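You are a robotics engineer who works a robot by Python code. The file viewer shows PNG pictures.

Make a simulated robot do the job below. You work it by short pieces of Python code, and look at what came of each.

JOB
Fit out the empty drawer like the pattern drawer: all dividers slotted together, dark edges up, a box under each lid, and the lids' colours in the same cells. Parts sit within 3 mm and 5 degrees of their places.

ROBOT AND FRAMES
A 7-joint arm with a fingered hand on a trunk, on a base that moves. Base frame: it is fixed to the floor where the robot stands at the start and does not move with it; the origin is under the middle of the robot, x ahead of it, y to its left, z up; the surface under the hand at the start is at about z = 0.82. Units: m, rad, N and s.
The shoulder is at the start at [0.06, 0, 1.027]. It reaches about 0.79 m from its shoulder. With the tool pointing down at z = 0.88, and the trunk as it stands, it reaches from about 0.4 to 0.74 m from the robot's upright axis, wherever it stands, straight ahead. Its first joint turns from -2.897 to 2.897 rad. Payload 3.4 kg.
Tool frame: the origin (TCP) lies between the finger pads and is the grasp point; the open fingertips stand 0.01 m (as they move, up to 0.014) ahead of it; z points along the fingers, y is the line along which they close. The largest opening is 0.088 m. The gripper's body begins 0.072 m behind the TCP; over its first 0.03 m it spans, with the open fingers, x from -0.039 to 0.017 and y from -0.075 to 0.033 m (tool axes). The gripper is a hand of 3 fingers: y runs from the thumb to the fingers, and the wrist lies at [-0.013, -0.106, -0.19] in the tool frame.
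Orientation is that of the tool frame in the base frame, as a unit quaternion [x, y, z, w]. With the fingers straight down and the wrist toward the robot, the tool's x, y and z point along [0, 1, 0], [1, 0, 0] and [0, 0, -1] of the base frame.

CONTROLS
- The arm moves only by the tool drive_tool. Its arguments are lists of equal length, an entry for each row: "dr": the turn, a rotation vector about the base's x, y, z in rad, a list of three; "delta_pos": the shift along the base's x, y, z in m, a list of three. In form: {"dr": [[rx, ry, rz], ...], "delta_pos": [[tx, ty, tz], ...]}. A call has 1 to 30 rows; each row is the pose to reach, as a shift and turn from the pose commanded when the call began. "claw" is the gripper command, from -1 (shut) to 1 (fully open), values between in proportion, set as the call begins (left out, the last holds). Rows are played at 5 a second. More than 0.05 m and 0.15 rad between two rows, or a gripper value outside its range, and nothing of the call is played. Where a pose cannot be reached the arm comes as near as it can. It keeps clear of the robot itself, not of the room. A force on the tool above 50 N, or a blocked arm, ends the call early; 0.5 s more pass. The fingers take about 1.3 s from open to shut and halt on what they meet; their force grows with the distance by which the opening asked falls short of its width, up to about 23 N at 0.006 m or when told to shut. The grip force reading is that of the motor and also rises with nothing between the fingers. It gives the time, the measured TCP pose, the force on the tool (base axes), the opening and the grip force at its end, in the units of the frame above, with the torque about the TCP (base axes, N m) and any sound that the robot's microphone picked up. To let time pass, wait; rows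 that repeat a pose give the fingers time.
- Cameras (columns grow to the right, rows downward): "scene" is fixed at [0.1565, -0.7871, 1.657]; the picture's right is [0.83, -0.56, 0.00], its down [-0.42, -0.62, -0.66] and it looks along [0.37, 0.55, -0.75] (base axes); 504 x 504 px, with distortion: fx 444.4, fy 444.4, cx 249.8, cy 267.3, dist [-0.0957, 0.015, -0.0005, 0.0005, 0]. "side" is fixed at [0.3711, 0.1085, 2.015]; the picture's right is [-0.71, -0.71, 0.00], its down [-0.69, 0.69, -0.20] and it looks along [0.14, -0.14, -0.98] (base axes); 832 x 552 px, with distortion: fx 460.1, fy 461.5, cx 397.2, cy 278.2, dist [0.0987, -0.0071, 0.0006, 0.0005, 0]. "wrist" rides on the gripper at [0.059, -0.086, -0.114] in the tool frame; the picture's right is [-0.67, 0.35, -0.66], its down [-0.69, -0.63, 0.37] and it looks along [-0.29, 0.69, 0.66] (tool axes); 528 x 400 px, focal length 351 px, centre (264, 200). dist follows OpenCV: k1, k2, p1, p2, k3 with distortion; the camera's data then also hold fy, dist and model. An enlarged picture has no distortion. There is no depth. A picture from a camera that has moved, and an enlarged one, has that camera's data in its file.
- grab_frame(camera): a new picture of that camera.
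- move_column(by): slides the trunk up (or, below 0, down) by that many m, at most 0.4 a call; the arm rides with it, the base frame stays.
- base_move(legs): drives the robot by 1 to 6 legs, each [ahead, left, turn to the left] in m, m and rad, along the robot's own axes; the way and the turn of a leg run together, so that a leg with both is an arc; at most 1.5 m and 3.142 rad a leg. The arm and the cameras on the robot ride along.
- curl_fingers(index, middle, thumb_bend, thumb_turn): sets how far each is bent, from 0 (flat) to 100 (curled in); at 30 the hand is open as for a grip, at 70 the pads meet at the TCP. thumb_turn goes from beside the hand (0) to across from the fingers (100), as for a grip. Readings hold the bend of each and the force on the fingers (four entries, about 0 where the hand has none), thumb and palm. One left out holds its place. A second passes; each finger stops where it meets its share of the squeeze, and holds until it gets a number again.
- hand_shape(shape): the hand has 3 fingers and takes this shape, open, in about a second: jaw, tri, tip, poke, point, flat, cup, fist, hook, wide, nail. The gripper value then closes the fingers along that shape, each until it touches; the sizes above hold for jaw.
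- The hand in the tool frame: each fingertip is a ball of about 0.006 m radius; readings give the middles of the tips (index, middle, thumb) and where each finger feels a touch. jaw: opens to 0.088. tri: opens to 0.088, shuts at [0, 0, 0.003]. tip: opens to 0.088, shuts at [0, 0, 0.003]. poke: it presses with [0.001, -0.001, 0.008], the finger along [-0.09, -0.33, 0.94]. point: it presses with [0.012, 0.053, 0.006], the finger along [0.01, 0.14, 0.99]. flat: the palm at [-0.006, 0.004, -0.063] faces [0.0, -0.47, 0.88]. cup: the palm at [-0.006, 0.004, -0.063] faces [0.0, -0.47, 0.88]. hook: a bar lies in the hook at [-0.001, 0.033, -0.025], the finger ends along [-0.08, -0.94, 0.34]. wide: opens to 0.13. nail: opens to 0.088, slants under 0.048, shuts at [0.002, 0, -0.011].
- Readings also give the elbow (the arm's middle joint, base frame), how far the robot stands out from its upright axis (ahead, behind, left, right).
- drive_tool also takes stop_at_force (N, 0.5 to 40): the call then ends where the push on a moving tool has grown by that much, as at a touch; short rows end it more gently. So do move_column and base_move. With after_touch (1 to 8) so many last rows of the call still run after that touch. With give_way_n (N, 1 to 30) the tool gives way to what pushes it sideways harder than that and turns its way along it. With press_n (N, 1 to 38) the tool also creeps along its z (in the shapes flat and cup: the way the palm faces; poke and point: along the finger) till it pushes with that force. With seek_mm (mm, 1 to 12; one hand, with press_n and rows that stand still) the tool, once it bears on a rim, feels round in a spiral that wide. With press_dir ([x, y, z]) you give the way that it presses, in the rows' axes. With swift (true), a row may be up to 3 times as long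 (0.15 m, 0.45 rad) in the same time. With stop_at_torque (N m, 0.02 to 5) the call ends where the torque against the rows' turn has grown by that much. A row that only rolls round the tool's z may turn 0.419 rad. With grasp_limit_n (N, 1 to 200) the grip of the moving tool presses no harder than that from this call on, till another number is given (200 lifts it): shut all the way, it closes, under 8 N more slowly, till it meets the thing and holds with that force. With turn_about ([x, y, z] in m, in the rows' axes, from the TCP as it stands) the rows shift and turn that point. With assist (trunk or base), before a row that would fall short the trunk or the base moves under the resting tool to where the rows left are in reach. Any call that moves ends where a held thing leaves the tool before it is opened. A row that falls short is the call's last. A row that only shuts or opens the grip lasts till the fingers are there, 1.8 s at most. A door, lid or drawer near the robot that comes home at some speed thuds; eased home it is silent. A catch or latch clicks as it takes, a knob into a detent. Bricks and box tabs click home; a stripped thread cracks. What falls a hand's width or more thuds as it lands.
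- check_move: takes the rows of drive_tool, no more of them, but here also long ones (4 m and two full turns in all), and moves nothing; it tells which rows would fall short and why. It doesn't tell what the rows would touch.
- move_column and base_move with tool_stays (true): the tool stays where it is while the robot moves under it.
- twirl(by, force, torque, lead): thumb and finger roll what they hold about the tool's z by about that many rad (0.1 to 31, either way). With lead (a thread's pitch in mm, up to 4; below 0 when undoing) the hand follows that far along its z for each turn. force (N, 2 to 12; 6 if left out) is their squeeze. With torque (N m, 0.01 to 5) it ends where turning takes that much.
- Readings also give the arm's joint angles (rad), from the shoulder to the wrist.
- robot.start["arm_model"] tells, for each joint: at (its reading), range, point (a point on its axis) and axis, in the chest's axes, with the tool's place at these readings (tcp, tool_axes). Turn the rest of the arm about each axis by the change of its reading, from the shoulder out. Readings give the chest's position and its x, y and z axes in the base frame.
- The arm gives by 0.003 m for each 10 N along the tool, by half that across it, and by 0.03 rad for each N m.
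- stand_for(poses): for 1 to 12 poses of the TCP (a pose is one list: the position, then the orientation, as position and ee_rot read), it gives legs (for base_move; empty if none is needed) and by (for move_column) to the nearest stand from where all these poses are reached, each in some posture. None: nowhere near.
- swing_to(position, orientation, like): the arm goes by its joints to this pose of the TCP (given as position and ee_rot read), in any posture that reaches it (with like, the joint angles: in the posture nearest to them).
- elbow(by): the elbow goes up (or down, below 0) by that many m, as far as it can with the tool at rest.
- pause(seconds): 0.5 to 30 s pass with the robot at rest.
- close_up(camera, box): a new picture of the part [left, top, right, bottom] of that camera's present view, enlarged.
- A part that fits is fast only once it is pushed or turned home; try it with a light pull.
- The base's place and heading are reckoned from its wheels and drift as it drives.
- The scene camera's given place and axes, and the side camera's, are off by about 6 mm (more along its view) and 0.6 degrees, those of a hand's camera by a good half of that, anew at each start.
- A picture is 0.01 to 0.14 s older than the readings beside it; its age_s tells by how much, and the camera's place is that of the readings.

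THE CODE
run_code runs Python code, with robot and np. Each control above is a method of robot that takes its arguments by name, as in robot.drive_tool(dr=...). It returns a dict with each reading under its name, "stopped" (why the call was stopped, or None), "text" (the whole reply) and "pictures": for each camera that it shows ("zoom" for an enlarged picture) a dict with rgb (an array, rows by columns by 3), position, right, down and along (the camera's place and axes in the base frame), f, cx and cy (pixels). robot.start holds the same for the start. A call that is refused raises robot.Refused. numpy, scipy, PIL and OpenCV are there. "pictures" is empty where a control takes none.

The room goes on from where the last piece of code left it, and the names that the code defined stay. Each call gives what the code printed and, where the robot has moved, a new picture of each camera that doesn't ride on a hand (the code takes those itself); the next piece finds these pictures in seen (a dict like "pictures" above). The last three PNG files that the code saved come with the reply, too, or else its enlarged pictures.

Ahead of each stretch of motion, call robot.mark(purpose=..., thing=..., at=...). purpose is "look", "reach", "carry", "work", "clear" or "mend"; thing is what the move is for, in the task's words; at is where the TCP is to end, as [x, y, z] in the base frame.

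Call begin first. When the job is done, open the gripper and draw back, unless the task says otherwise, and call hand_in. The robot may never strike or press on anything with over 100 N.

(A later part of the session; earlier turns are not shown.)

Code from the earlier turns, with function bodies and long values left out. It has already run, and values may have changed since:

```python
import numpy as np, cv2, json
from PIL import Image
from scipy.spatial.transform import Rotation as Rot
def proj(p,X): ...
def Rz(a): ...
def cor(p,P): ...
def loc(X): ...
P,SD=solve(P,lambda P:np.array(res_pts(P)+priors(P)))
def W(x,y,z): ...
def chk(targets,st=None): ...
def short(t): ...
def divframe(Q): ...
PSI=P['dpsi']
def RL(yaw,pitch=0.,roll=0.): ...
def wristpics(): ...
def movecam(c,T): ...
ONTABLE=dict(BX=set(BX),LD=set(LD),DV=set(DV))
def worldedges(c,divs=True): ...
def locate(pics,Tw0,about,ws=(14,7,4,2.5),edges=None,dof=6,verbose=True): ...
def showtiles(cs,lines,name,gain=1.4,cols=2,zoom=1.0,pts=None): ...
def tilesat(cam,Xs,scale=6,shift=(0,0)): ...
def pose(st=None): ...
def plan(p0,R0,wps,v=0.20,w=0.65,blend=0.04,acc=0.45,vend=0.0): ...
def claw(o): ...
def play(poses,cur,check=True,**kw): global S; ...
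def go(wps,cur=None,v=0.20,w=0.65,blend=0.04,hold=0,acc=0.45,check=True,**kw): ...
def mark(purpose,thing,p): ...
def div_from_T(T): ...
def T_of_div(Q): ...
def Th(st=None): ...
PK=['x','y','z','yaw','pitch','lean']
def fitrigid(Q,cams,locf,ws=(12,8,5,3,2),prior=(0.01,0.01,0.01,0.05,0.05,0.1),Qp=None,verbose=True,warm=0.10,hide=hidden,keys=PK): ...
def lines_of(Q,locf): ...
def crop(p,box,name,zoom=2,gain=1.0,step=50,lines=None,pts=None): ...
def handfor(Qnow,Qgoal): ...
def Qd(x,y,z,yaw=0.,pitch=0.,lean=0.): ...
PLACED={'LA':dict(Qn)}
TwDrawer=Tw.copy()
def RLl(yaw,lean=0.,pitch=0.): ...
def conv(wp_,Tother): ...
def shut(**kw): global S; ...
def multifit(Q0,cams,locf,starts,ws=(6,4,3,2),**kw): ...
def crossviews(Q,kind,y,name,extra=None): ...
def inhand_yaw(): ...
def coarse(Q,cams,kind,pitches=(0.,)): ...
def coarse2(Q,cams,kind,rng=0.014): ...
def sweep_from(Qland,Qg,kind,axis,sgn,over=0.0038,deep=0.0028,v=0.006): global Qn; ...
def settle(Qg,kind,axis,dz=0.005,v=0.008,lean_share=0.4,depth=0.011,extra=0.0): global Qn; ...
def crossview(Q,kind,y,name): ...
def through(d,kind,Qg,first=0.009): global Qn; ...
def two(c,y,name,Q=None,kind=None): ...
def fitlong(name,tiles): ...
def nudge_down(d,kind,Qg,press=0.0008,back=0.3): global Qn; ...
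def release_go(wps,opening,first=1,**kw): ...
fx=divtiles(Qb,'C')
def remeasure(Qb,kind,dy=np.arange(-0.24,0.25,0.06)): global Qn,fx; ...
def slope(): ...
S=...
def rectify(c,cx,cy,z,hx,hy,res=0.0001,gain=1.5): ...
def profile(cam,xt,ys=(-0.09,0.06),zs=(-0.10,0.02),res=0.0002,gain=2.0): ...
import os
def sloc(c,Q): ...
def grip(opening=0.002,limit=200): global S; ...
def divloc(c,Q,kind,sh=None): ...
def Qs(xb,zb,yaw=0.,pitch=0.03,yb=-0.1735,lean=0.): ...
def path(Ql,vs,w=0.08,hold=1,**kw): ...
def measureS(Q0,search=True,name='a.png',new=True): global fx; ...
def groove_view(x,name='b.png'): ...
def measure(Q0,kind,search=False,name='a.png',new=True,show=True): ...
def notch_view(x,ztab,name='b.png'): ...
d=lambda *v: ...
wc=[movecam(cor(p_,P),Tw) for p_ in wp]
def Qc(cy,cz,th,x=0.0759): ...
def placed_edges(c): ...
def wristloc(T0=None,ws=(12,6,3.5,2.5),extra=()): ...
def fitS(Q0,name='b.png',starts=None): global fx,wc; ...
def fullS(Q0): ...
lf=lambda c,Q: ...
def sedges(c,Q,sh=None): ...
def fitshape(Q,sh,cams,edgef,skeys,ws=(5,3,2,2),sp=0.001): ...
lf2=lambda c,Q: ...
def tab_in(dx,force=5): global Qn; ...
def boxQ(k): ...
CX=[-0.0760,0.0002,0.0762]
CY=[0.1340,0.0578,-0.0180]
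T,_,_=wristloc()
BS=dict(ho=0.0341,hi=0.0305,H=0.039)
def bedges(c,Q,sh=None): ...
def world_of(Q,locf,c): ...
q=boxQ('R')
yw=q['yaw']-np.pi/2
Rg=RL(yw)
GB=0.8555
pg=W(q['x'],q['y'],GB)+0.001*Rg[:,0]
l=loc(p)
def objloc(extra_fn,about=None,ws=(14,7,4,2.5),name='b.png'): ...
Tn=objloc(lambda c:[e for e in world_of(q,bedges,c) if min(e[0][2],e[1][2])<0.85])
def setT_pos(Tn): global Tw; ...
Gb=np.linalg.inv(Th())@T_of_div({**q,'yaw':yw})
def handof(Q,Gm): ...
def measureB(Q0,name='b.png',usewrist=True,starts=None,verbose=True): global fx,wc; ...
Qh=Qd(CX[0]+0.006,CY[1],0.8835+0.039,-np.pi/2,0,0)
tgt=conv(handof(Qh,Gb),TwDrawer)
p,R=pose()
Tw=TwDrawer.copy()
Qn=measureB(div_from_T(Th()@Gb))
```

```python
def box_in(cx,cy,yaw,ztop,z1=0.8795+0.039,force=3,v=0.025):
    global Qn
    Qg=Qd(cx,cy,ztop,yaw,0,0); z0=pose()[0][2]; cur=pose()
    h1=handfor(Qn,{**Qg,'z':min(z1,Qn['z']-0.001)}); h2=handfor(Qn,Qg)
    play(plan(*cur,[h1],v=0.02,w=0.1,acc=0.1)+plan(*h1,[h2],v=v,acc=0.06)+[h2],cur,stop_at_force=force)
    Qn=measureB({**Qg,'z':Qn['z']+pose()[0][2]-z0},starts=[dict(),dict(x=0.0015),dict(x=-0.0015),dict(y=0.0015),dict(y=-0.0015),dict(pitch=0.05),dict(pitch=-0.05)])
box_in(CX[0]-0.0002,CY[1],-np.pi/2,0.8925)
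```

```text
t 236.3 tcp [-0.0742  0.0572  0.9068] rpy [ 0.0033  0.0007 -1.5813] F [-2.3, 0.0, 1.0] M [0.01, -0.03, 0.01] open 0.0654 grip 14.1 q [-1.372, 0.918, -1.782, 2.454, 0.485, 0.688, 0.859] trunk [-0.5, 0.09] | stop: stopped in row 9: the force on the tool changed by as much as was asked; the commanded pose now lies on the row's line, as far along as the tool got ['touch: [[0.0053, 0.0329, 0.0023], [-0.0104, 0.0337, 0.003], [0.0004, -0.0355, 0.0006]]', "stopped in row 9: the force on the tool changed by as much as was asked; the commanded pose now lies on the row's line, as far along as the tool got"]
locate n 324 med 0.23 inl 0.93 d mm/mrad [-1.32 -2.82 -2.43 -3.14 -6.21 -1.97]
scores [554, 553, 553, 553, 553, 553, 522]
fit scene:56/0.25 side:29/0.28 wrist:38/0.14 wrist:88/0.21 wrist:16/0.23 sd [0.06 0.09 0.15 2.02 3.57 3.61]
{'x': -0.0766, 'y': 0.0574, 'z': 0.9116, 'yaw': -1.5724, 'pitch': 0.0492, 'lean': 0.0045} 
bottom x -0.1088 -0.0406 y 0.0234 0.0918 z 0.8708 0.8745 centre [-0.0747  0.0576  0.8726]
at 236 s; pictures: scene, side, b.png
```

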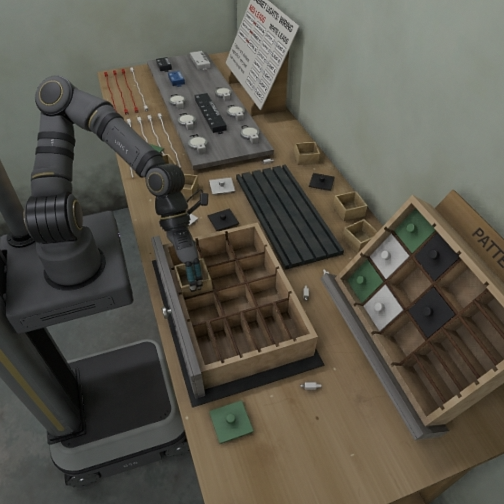

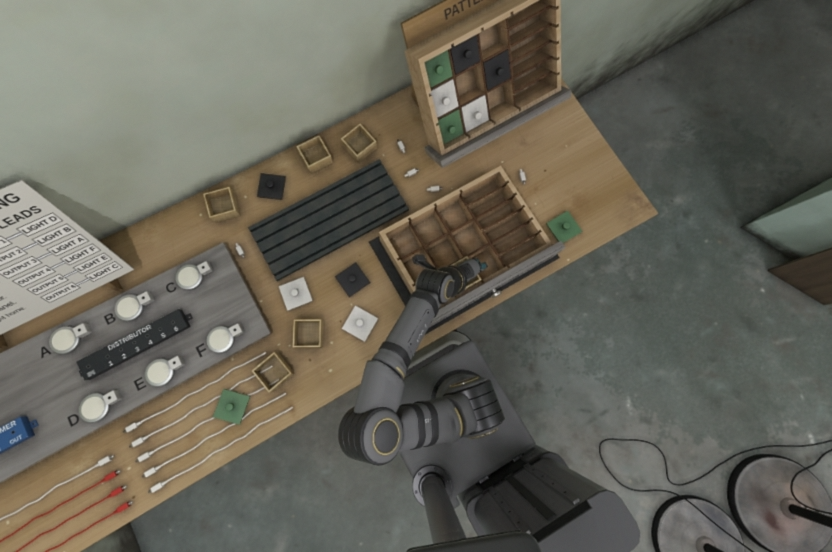

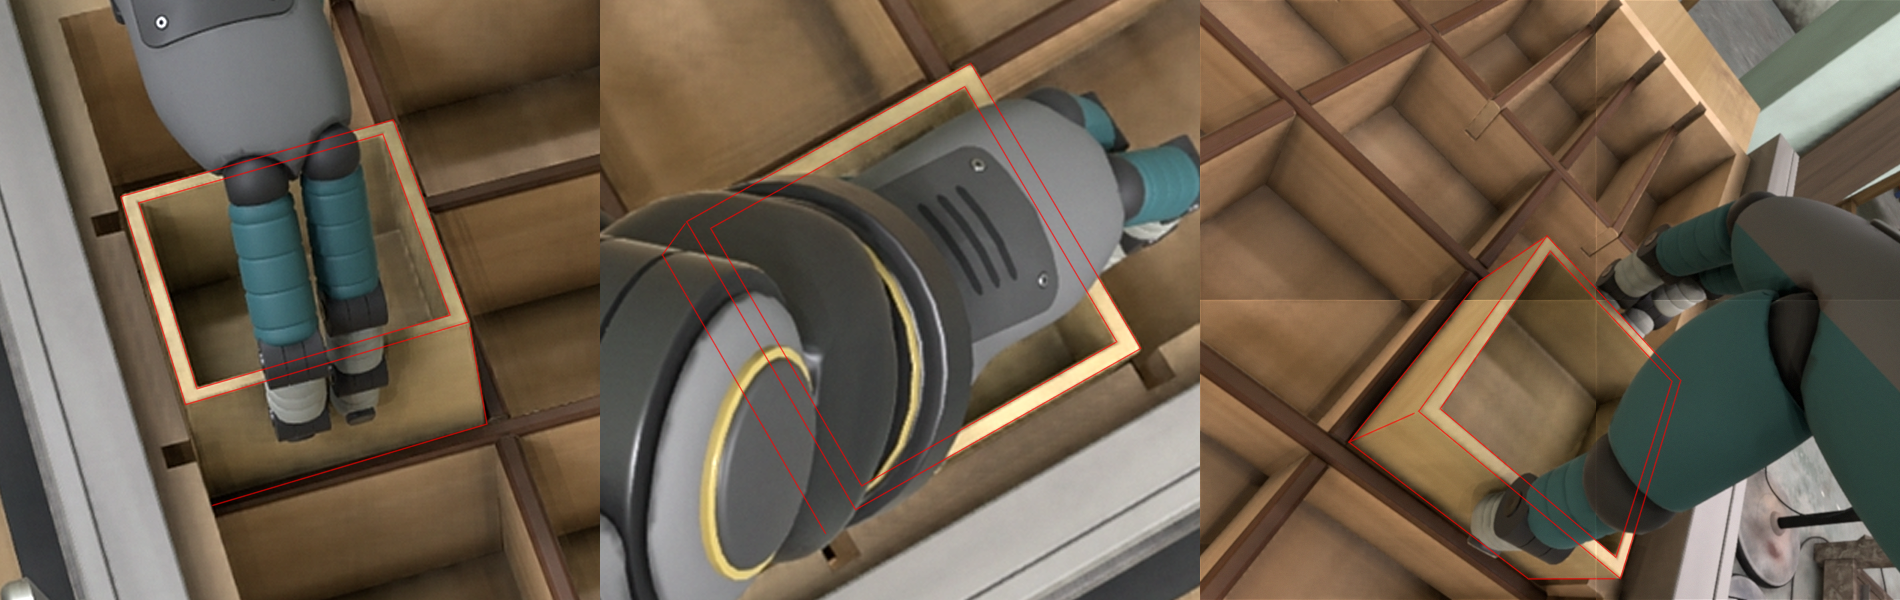

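```python
box_in(CX[0]-0.0005,CY[1],-np.pi/2,0.8925,z1=0.9125,force=3.5)
```

```text
t 238.3 tcp [-0.075   0.058   0.9053] rpy [-0.05   -0.0088 -1.5791] F [-1.8, 0.1, 0.9] M [0.03, -0.07, -0.02] open 0.0654 grip 14.2 q [-1.34, 0.935, -1.747, 2.421, 0.461, 0.728, 0.864] trunk [-0.5, 0.09] | stop: stopped in row 7: the force on the tool changed by as much as was asked; the commanded pose now lies on the row's line, as far along as the tool got ['touch: [[0.0051, 0.0327, 0.0023], [-0.0106, 0.0332, 0.0032], [-0.0001, -0.0359, 0.0017]]', "stopped in row 7: the force on the tool changed by as much as was asked; the commanded pose now lies on the row's line, as far along as the tool got"]
locate n 320 med 0.24 inl 0.93 d mm/mrad [-0.84 -2.17 -3.06 -2.45 -7.14 -1.82]
scores [551, 551, 551, 551, 551, 551, 415]
fit scene:56/0.20 side:34/0.18 wrist:38/0.20 wrist:94/0.26 wrist:14/0.23 sd [0.06 0.09 0.14 2.01 3.55 3.56]
{'x': -0.0775, 'y': 0.0578, 'z': 0.9107, 'yaw': -1.5705, 'pitch': 0.0705, 'lean': 0.0011} 
bottom x -0.1088 -0.0408 y 0.0237 0.0919 z 0.8693 0.8742 centre [-0.0748  0.0578  0.8718]
at 238 s; pictures: scene, side, b.png
```

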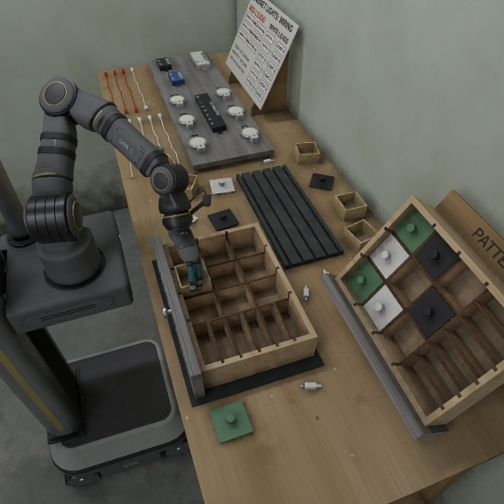

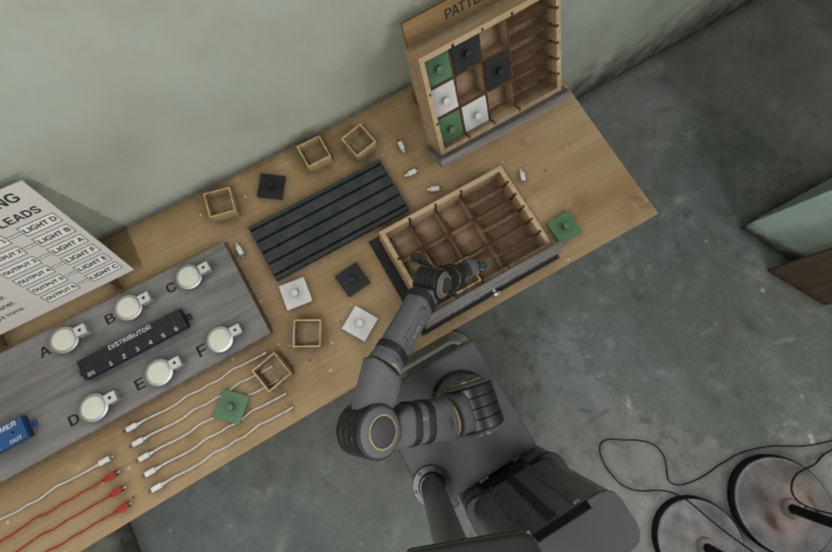

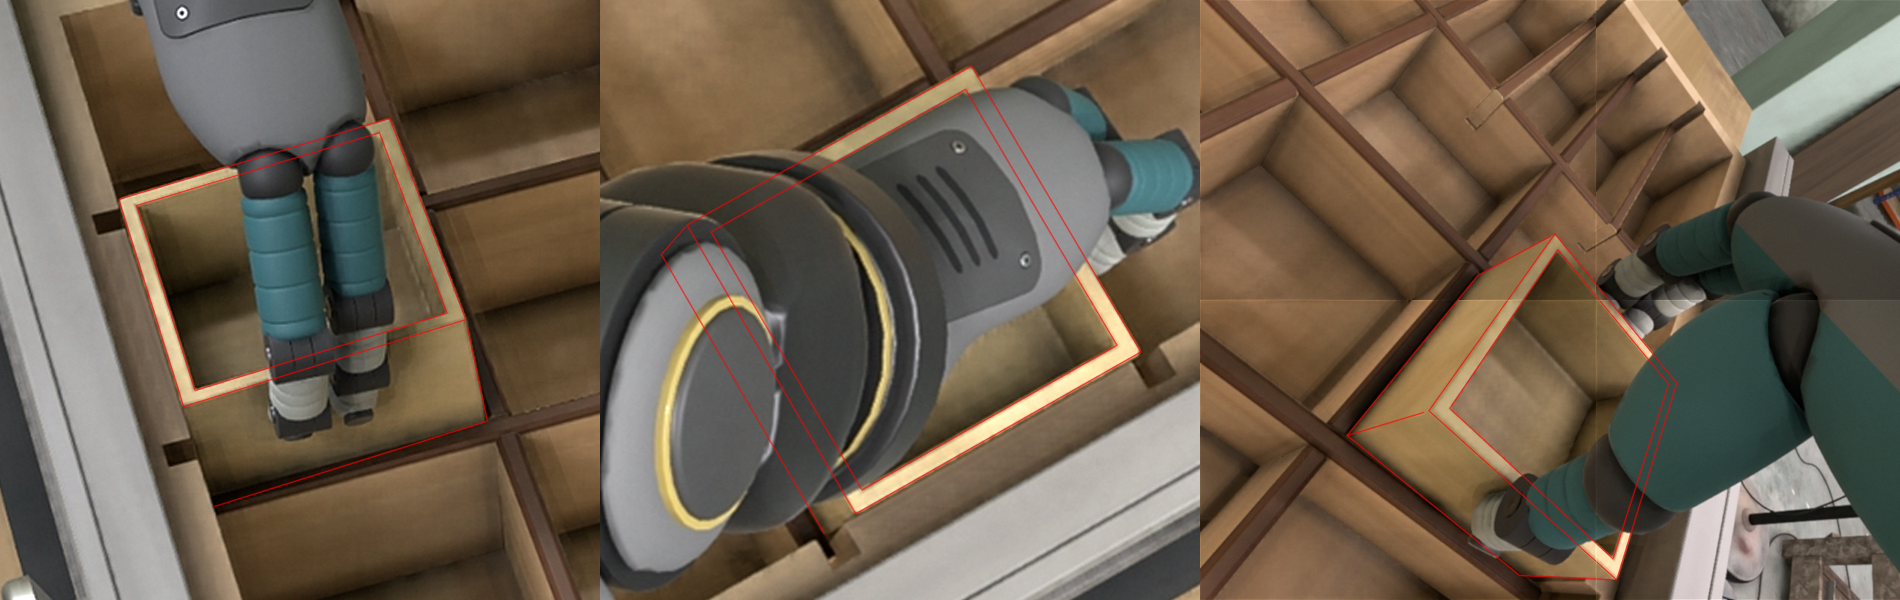

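```python
cur=pose(); z0=cur[0][2]
Ql=[{**Qn,'z':Qn['z']+0.004,'x':Qn['x']+0.0008},Qd(-0.0760,CY[1],0.9175,-np.pi/2,-0.03,0),Qd(-0.0760,CY[1],0.908,-np.pi/2,-0.03,0),Qd(-0.0760,CY[1],0.8925,-np.pi/2,-0.01,0)]
hs=[handfor(Qn,Q) for Q in Ql]
play(plan(*cur,hs[:2],v=0.018,w=0.15,acc=0.1,blend=0.002)+[hs[1]]+plan(*hs[1],hs[2:],v=0.022,acc=0.06,blend=0.003)+[hs[3]],cur,stop_at_force=4)
Qn=measureB({**Ql[-1],'z':Qn['z']+pose()[0][2]-z0},starts=[dict(),dict(x=0.0015),dict(x=-0.0015),dict(y=0.0015),dict(y=-0.0015),dict(pitch=0.06),dict(pitch=-0.05)])
```

```text
t 241.9 tcp [-0.0736  0.0575  0.8864] rpy [-0.1309 -0.0078 -1.5771] F [-0.1, -0.1, -0.7] M [-0.03, 0.0, 0.0] open 0.0654 grip 14.0 q [-1.251, 0.955, -1.628, 2.374, 0.454, 0.745, 0.876] trunk [-0.5, 0.09] | stop: None ['touch: [[0.0049, 0.0328, 0.0027], [-0.0092, 0.0338, 0.0035], [-0.0001, -0.0358, 0.0013]]']
locate n 229 med 0.36 inl 0.84 d mm/mrad [ -1.09  -0.96   0.72   6.08 -10.67  -3.67]
scores [554, 551, 551, 550, 549, 519, 417]
fit scene:61/0.51 side:23/0.24 wrist:31/0.26 wrist:67/0.43 wrist:12/0.22 sd [0.08 0.11 0.17 2.22 5.16 4.42]
{'x': -0.0745, 'y': 0.0581, 'z': 0.8919, 'yaw': -1.5713, 'pitch': -0.0567, 'lean': -0.0093} 
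bottom x -0.1108 -0.0427 y 0.0236 0.0919 z 0.8507 0.8552 centre [-0.0767  0.0578  0.853 ]
at 242 s; pictures: scene, side, b.png
```

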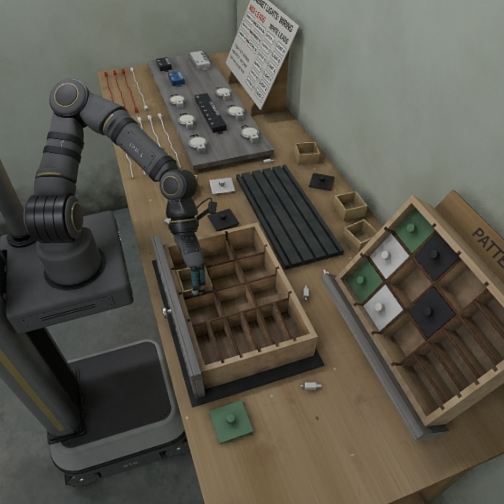

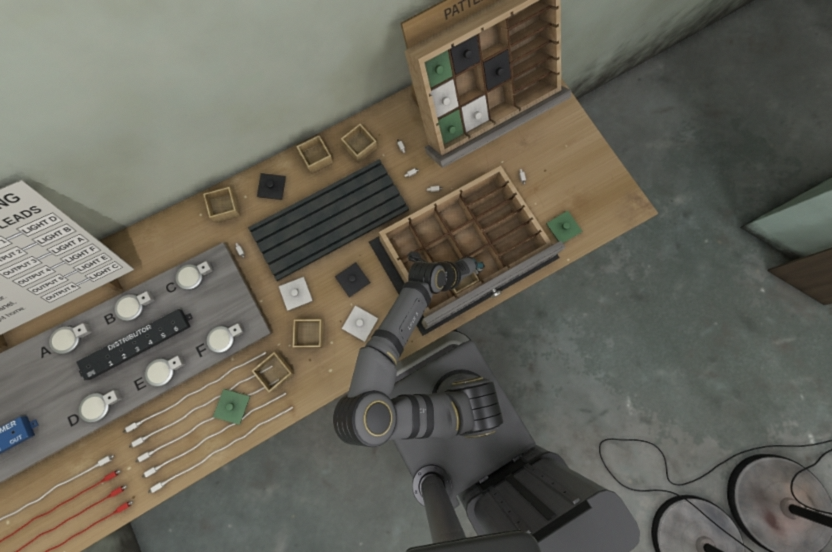

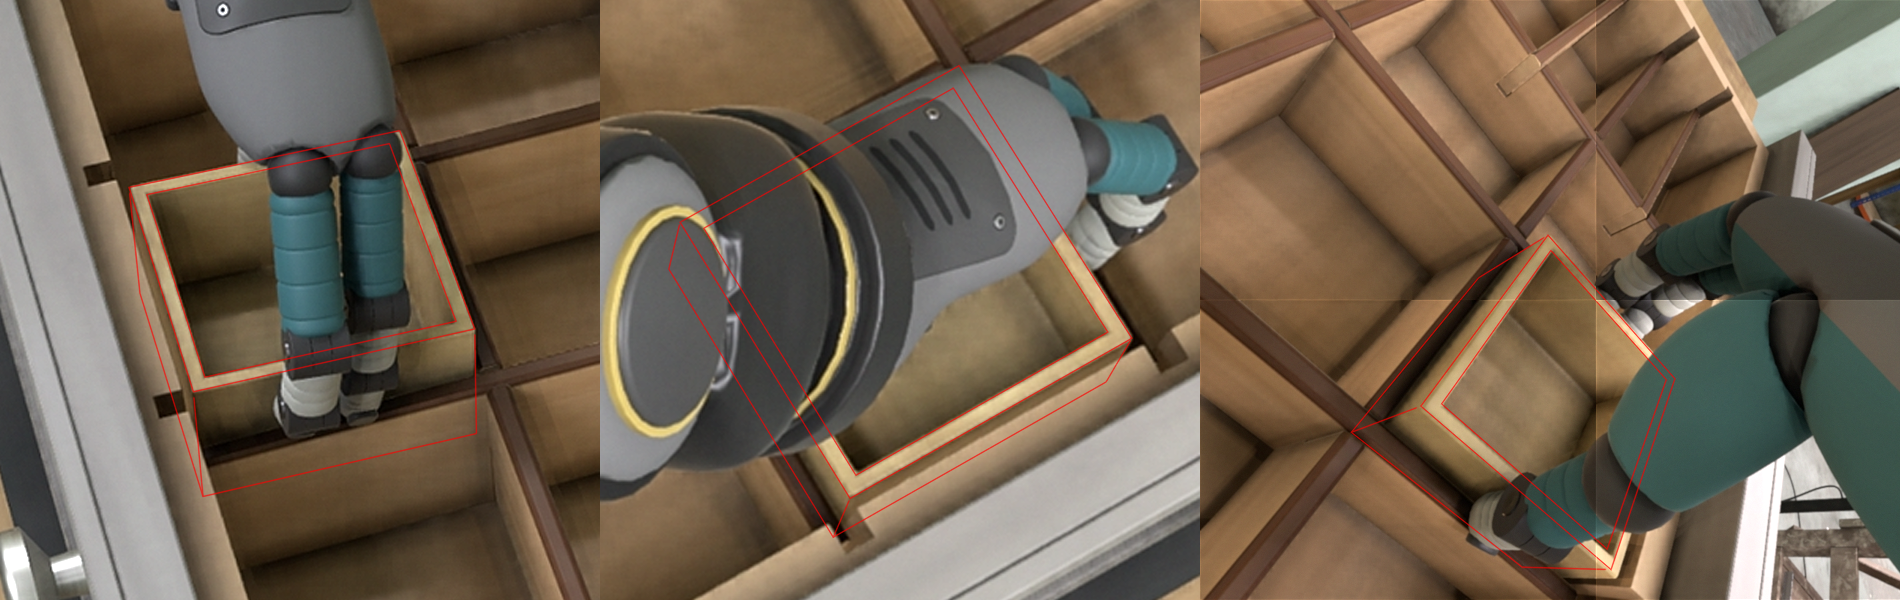

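```python
q=boxQ('N1'); yw=q['yaw']; Rg=RLl(yw,-0.04); GA=0.8545
pg=W(q['x'],q['y'],GA)+0.0323*RL(yw)[:,1]+0.0015*Rg[:,0]
p,R=pose(); l=loc(p)
mark('clear','box',W(l[0],l[1],0.93))
release_go([(W(l[0],l[1],0.925),R)],0.078,first=2,v=0.15)
mark('reach','box',pg); lg=loc(pg)
go([(W(lg[0]-0.03,lg[1]-0.12,0.935),Rot.from_rotvec([0,0,-0.2]).as_matrix()@Rg),(pg+[0,0,0.028],Rg)],blend=0.06,hold=1,claw=claw(0.016))
Tn=objloc(lambda c:[e for e in world_of(q,bedges,c) if min(e[0][2],e[1][2])<0.85])
Qb=measureB(Qd(CX[0],CY[1],0.870,0,0,0),name='c.png',usewrist=False)
```

```text
t 244.5 tcp [-0.0731  0.0572  0.9251] rpy [-0.1329 -0.0079 -1.5751] F [0.0, 0.3, 0.4] M [-0.01, -0.01, 0.03] open 0.0775 grip 0.0 q [-1.311, 0.944, -1.772, 2.337, 0.391, 0.846, 0.84] trunk [-0.5, 0.09] | stop: None []
t 248.8 tcp [0.0221 0.4463 0.8811] rpy [ 0.0002 -0.0428 -0.5119] F [-0.3, -0.5, 0.5] M [0.02, 0.02, 0.02] open 0.0165 grip 0.1 q [-1.745, 0.675, -1.086, 1.957, -0.147, 0.649, 1.452] trunk [-0.5, 0.09] | stop: None []
locate n 206 med 0.31 inl 0.7 d mm/mrad [-0.98 -1.51 -1.88 -3.48 -9.16 -5.82]
scores [593, 571, 556, 541, 529, 511, 488, 429, 415]
fit scene:57/0.28 side:54/0.38 sd [0.17 0.09 0.15 5.83 3.76 9.68]
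{'x': -0.0754, 'y': 0.0571, 'z': 0.8699, 'yaw': 0.0036, 'pitch': 0.0122, 'lean': 0.0084} 
bottom x -0.1099 -0.0415 y 0.0234 0.0918 z 0.8302 0.8316 centre [-0.0757  0.0576  0.8309]
at 249 s; pictures: scene, side, b.png, c.png
```

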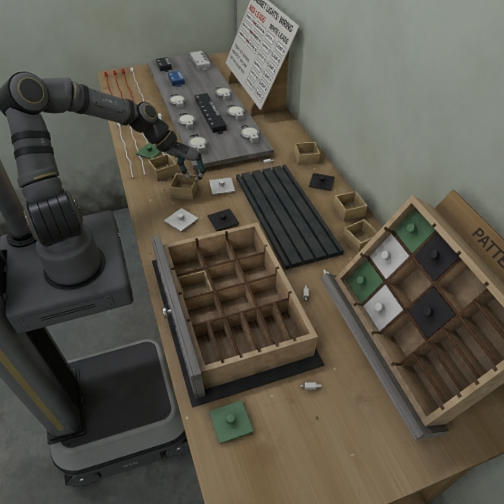

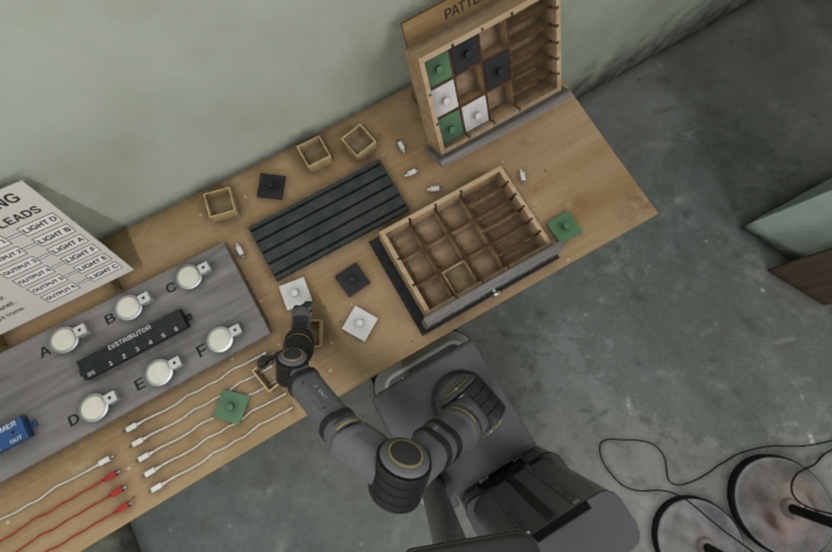

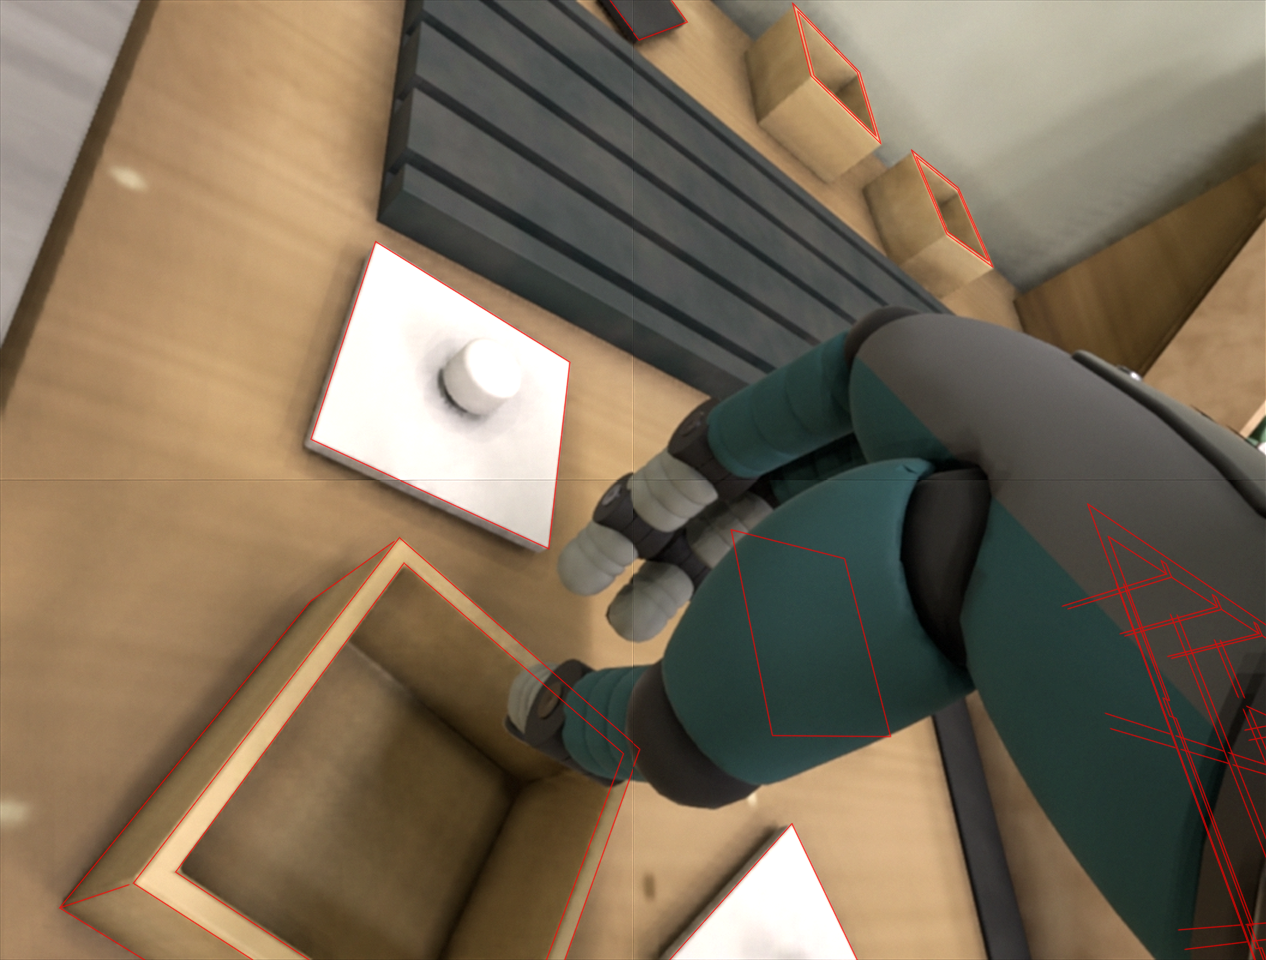

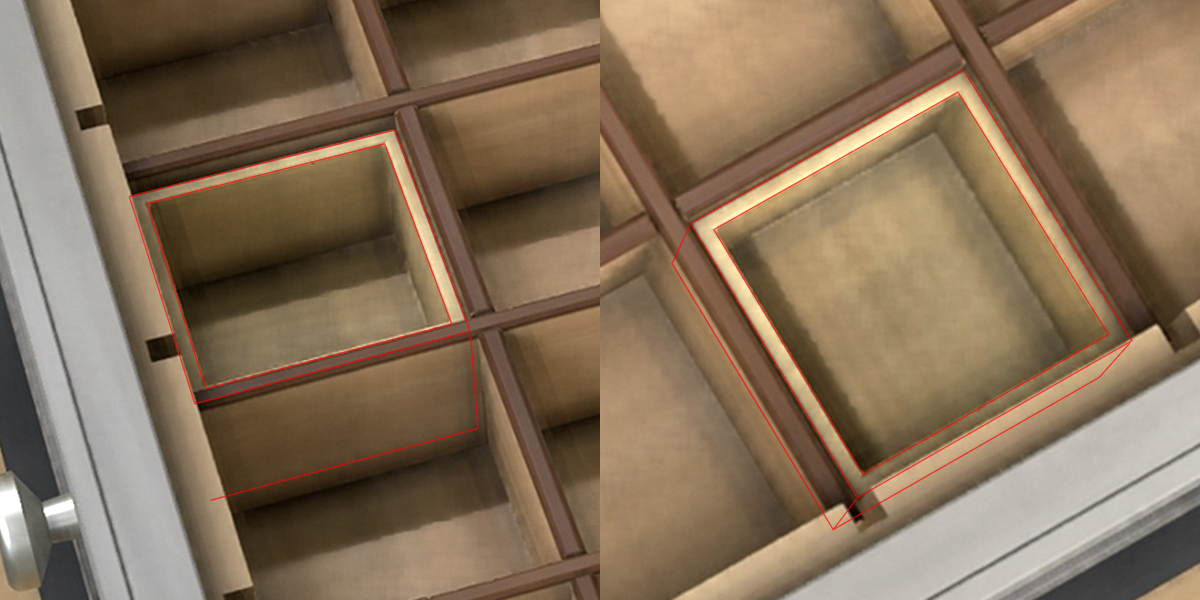

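```python
INCELL={'R':(0,1)}
setT_pos(Tn); TwLeft=Tw.copy()
p,R=pose(); go([(pg,R)],v=0.08,acc=0.3)
grip(0.0001,limit=200); print(S['touch'])
Gb=np.linalg.inv(Th())@T_of_div(q); print(Gb[:3,3].round(4))
Qh=Qd(CX[0]+0.009,CY[0]-0.006,0.904+0.039,-np.pi/2,0,0)
tgt=conv(handof(Qh,Gb),TwDrawer); p,R=pose(); ONTABLE['BX'].discard('N1')
wps=[(np.r_[p[:2],0.952],R),(np.r_[tgt[0][:2],0.952],tgt[1]),tgt]
print(short(chk(wps+[conv(handof(Qd(CX[0],CY[0],0.892,-np.pi/2,0,0),Gb),TwDrawer)])))
if S['grasp_force']>8:
    mark('carry','box',W(CX[0],CY[0]-0.032,0.887))
    go(wps,blend=[0.04,0.01],v=0.16,w=0.5,hold=2)
    Tw=TwDrawer.copy(); print(S['finger forces'],S['touch'],slope())
```

```text
t 250.1 tcp [0.0205 0.4469 0.8558] rpy [ 0.0002 -0.0428 -0.5119] F [0.6, 1.5, 0.3] M [-0.02, 0.0, 0.02] open 0.0165 grip 0.1 q [-1.709, 0.735, -1.035, 1.958, -0.117, 0.597, 1.473] trunk [-0.5, 0.09] | stop: None []
t 251.7 tcp [0.0209 0.4474 0.8556] rpy [-0.0014 -0.0464 -0.5118] F [0.3, -0.7, 0.4] M [0.0, -0.03, 0.02] open 0.0 grip 22.9 q [-1.707, 0.737, -1.033, 1.957, -0.117, 0.597, 1.473] trunk [-0.5, 0.09] | stop: None ['mean force: [-0.01, 0.05, 0.04]', 'touch: [[0.0053, -0.0009, 0.0026], [-0.0096, 0.0013, 0.0025], [-0.0005, -0.0026, 0.002]]']
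[13.6, 7.4, 0.0, 0.0, 20.9, 0.0] [[0.005, 0.0033, 0.0043], [-0.01, 0.0049, 0.0034], [-0.0011, -0.0064, 0.0029]] [70.0, 70.0, 69.0, 100.0]
[[0.0053, -0.0009, 0.0026], [-0.0096, 0.0013, 0.0025], [-0.0005, -0.0026, 0.002]]
[-0.0022 -0.0305 -0.005 ]
ok
t 255.6 tcp [-0.0659  0.0938  0.9376] rpy [ 0.0004 -0.038  -1.569 ] F [-0.5, 0.2, 0.2] M [-0.04, -0.03, -0.01] open 0.0 grip 22.5 q [-1.908, 0.414, -2.033, 2.403, -0.405, 0.864, 1.696] trunk [-0.5, 0.09] | stop: None ['mean force: [-0.01, 0.46, -0.25]', 'touch: [[0.005, -0.0005, 0.0025], [-0.0098, 0.0001, 0.0032], [-0.0003, -0.0037, 0.002]]']
[13.9, 7.2, 0.0, 0.0, 21.1, 0.1] [[0.005, -0.0005, 0.0025], [-0.0098, 0.0001, 0.0032], [-0.0003, -0.0037, 0.002]] -0.041
at 256 s; pictures: scene, side
```

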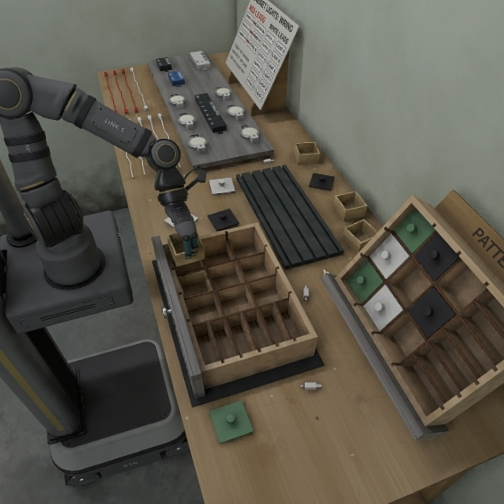

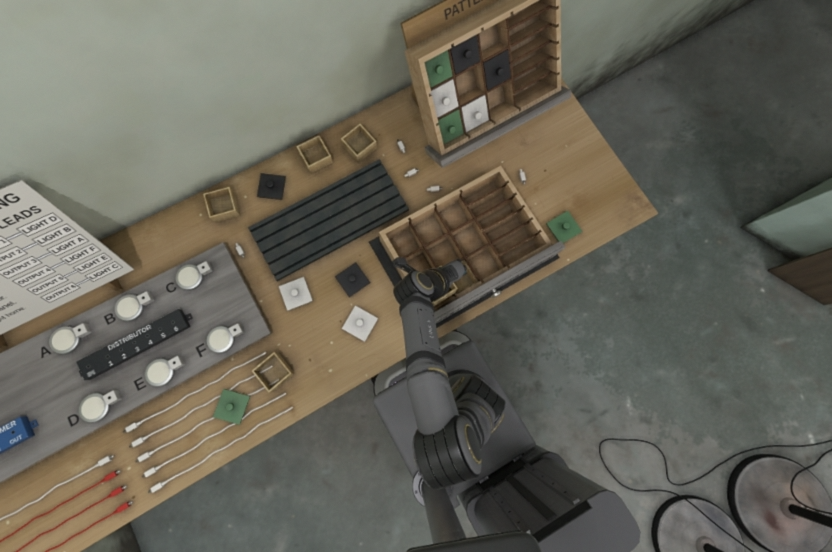

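```python
Q0=div_from_T(Th()@Gb); print({k:round(float(v),4) for k,v in Q0.items()})
def pivot_starts(Q0,Gb,yaws=(-0.08,0,0.08),leans=(-0.08,0,0.08),pitches=(0,)):
    out=[]
    for a in yaws:
        for b in leans:
            for c_ in pitches:
                Rr=np.eye(4); Rr[:3,:3]=Rot.from_rotvec([b,c_,a]).as_matrix(); Z=div_from_T(Th()@Rr@Gb); out.append({k:Z[k]-Q0[k] for k in PK})
    return out
Qn=measureB(Q0,starts=pivot_starts(Q0,Gb))
```

```text
{'x': -0.0677, 'y': 0.1262, 'z': 0.9433, 'pitch': 0.0018, 'lean': 0.0084, 'yaw': -1.5656}
locate n 375 med 0.23 inl 0.88 d mm/mrad [-1.72 -2.2  -2.11 -4.21 -6.37 -4.53]
scores [591, 526, 424, 370, 365, 347, 261, 256, 244]
fit scene:89/0.21 side:38/0.34 wrist:89/0.28 wrist:18/0.44 sd [0.05 0.13 0.12 1.77 2.7  5.97]
{'x': -0.072, 'y': 0.1278, 'z': 0.943, 'pitch': -0.0305, 'lean': 0.0509, 'yaw': -1.5097} 
bottom x -0.1094 -0.0372 y 0.0936 0.1659 z 0.9013 0.9068 centre [-0.0733  0.1297  0.9041]
at 256 s; pictures: b.png
```

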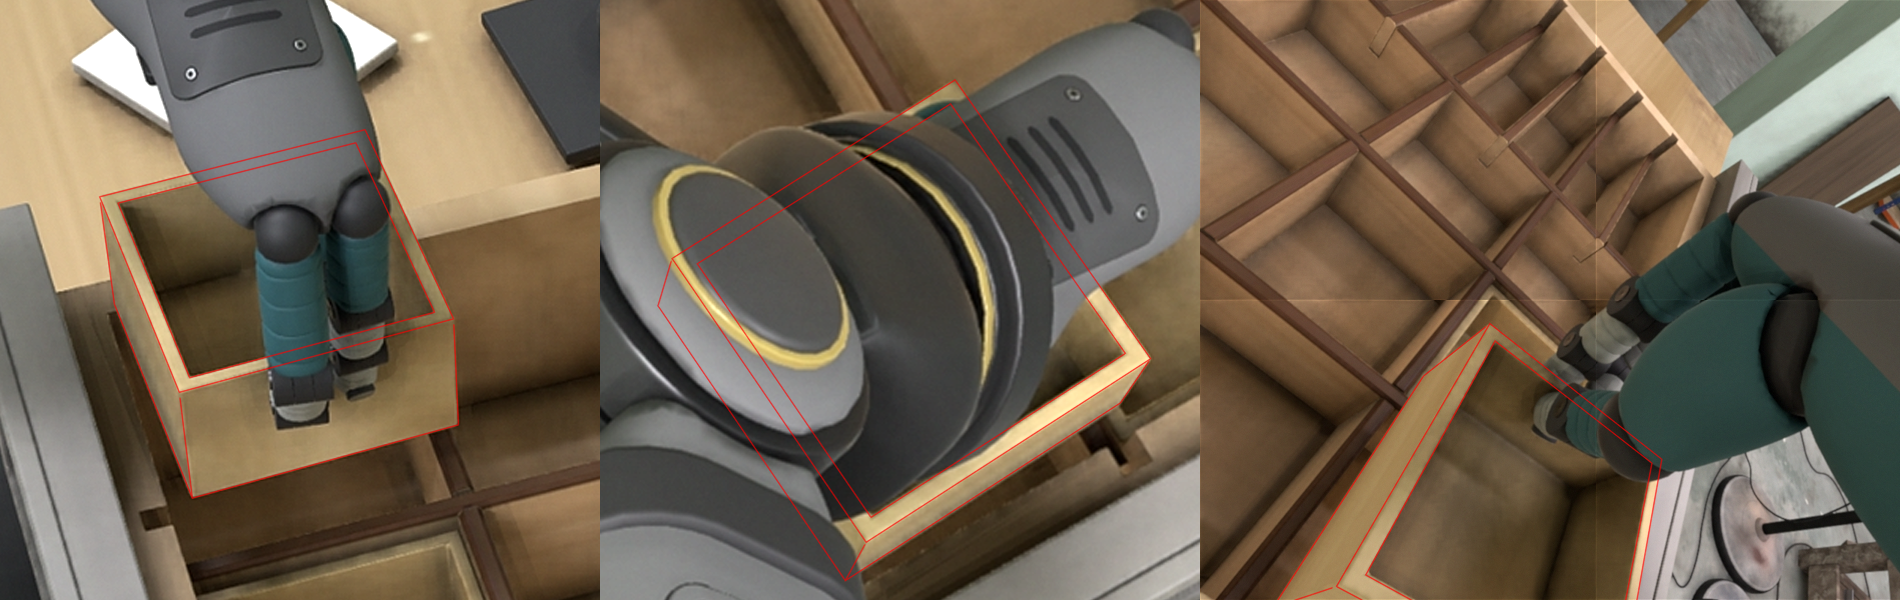

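```python
def Qbot(bx,by,bz,yaw,tx=0.,ty=0.):
    """box by its bottom centre; the top centre is shifted by tx,ty (rad) toward +x,+y"""
    Rm=Rot.from_rotvec([-ty,tx,0]).as_matrix()@Rz(yaw); T=np.eye(4); T[:3,:3]=Rz(PSI)@Rm; T[:3,3]=W(bx,by,bz)+T[:3,:3]@[0,0,0.039]
    Q=div_from_T(T); return Q
def corner_in(cx,cy,sx,sy,yaw,zend=0.8535,force=4,off=0.0035,t=0.028,first=True):
    """sx,sy: toward the walls that guide"""
    global Qn
    cur=pose(); z0=cur[0][2]; bx,by=cx+sx*0.0010,cy+sy*0.0010
    Ql=[Qbot(bx-sx*off,by-sy*off,0.9005,yaw,-sx*t,-sy*t),Qbot(bx-sx*off,by-sy*off,0.889,yaw,-sx*t,-sy*t),Qbot(bx,by,0.8815,yaw,-sx*t,-sy*t),Qbot(bx,by,0.868,yaw,-sx*t,-sy*t),Qbot(cx+sx*0.0004,cy+sy*0.0004,zend,yaw,-sx*0.01,-sy*0.01)]
    if not first: Ql=Ql[2:]
    hs=[handfor(Qn,Q) for Q in Ql]
    play(plan(*cur,hs[:-2],v=0.024,w=0.14,acc=0.1,blend=0.002)+[hs[-3]]+plan(*hs[-3],hs[-2:],v=0.022,acc=0.06,blend=0.003)+[hs[-1]],cur,stop_at_force=force)
    Qn=measureB({**Ql[-1],'z':Qn['z']+pose()[0][2]-z0},starts=[dict(),dict(x=0.0015),dict(x=-0.0015),dict(y=0.0015),dict(y=-0.0015),dict(pitch=0.06),dict(pitch=-0.06),dict(lean=0.06),dict(lean=-0.06),dict(z=0.003)])
print(Qbot(-0.077,0.135,0.88,-np.pi/2,0.028,-0.028))
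corner_in(CX[0],CY[0],-1,1,-np.pi/2)
```

```text
{'x': np.float64(-0.07590828535362734), 'y': np.float64(0.13390828535362737), 'z': np.float64(0.9189694279950552), 'pitch': np.float64(-0.028007318480391064), 'lean': np.float64(0.027996340329264235), 'yaw': np.float64(-1.5711884292402292)}
t 259.7 tcp [-0.0709  0.1019  0.8902] rpy [ 0.0183 -0.0781 -1.6304] F [-1.0, -1.1, 0.0] M [-0.02, 0.0, 0.0] open 0.0 grip 23.3 q [-1.614, 0.384, -1.637, 2.464, -0.492, 0.773, 1.988] trunk [-0.5, 0.09] | stop: None ['touch: [[0.0049, 0.0002, 0.0028], [-0.0098, 0.0014, 0.003], [0.0, -0.003, 0.0016]]']
locate n 322 med 0.3 inl 0.9 d mm/mrad [-1.32 -1.   -3.09 -3.45 -6.09 -1.94]
scores [487, 475, 474, 440, 428, 427, 427, 397, 397, 382]
fit scene:42/0.68 side:23/1.13 wrist:73/0.43 wrist:10/0.08 sd [ 0.11  0.24  0.22  4.19  3.99 10.63]
{'x': -0.0748, 'y': 0.1348, 'z': 0.8946, 'pitch': -0.0807, 'lean': 0.0123, 'yaw': -1.5686} 
bottom x -0.1121 -0.0439 y 0.1011 0.1695 z 0.8526 0.8589 centre [-0.078   0.1353  0.8558]
at 260 s; pictures: scene, side, b.png
```

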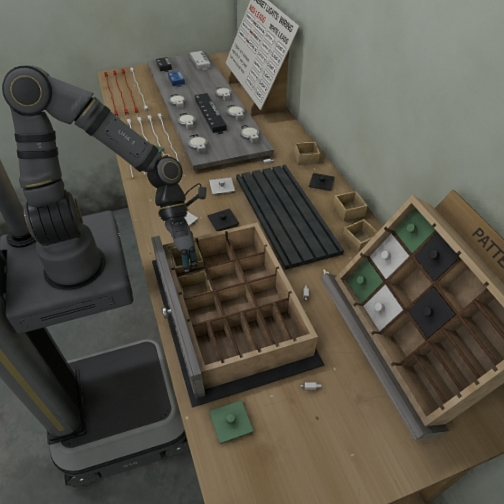

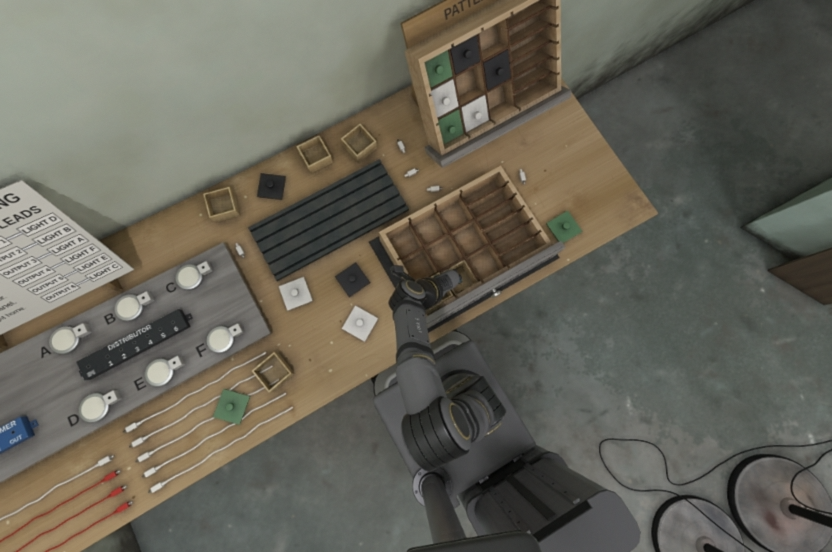

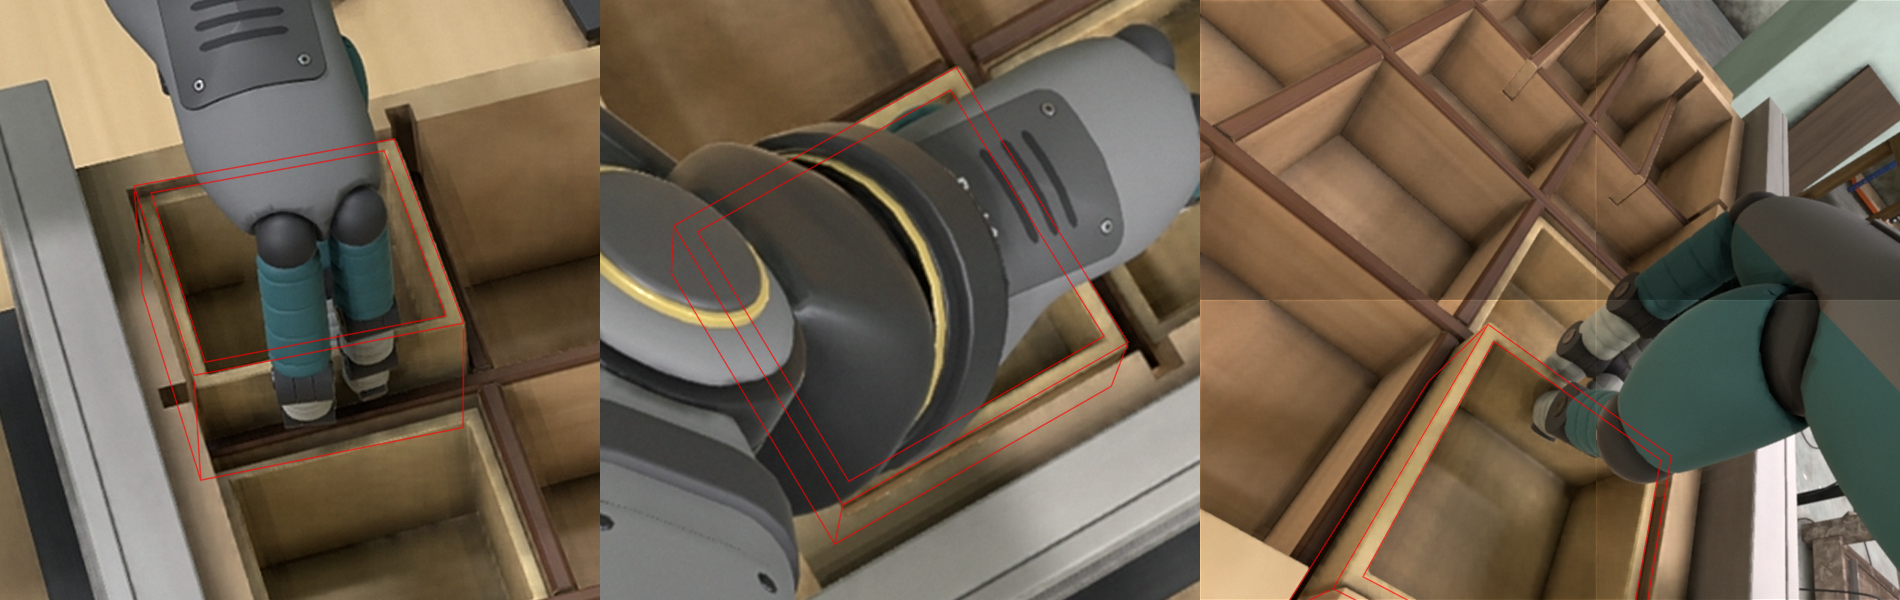

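```python
INCELL['N1']=(0,0)
q=boxQ('N2'); yw=q['yaw']; Rg=RL(yw); GB=0.8555
pg=W(q['x'],q['y'],GB)+0.001*Rg[:,0]
p,R=pose(); l=loc(p)
mark('clear','box',W(l[0],l[1],0.93))
release_go([(W(l[0]+0.002,l[1],0.928),R)],0.014,first=2,v=0.15)
tgt=conv((pg+[0,0,0.028],Rg),TwLeft)
mark('reach','box',tgt[0]-[0,0,0.028]); lg=loc(pg)
go([(W(lg[0]+0.01,lg[1]-0.10,0.935),Rot.from_rotvec([0,0,-0.25]).as_matrix()@Rg),tgt],blend=0.06,hold=1,claw=claw(0.086))
Tw=TwLeft.copy()
Tn=objloc(lambda c:[e for e in world_of(q,bedges,c) if min(e[0][2],e[1][2])<0.85])
Qb=measureB(Qd(CX[0],CY[0],0.870,0,0,0),name='c.png',usewrist=False)
```

```text
t 262.2 tcp [-0.0688  0.1006  0.928 ] rpy [ 0.02   -0.0758 -1.6304] F [-0.1, -0.1, 0.5] M [0.01, 0.03, 0.0] open 0.0144 grip 0.0 q [-1.859, 0.408, -1.918, 2.421, -0.442, 0.878, 1.854] trunk [-0.5, 0.09] | stop: None []
t 266.2 tcp [-0.0483  0.5807  0.8851] rpy [ 0.0025 -0.0012  0.1878] F [-0.3, 0.5, -0.2] M [0.05, 0.03, 0.03] open 0.0823 grip 0.1 q [-1.778, 0.536, -0.84, 1.909, -0.272, 0.442, 1.14] trunk [-0.5, 0.09] | stop: None []
locate n 142 med 0.44 inl 0.88 d mm/mrad [-0.52  2.28  1.08 -5.31 -5.48 -4.65]
scores [475, 474, 450, 449, 437, 432, 404, 375, 346]
fit scene:50/0.16 side:43/0.42 sd [0.14 0.1  0.16 5.16 4.   9.15]
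{'x': -0.0761, 'y': 0.1345, 'z': 0.8682, 'yaw': 0.0032, 'pitch': -0.019, 'lean': 0.0052} 
bottom x -0.1105 -0.042 y 0.0995 0.1679 z 0.8284 0.83 centre [-0.0763  0.1337  0.8292]
at 266 s; pictures: scene, side, b.png, c.png
```

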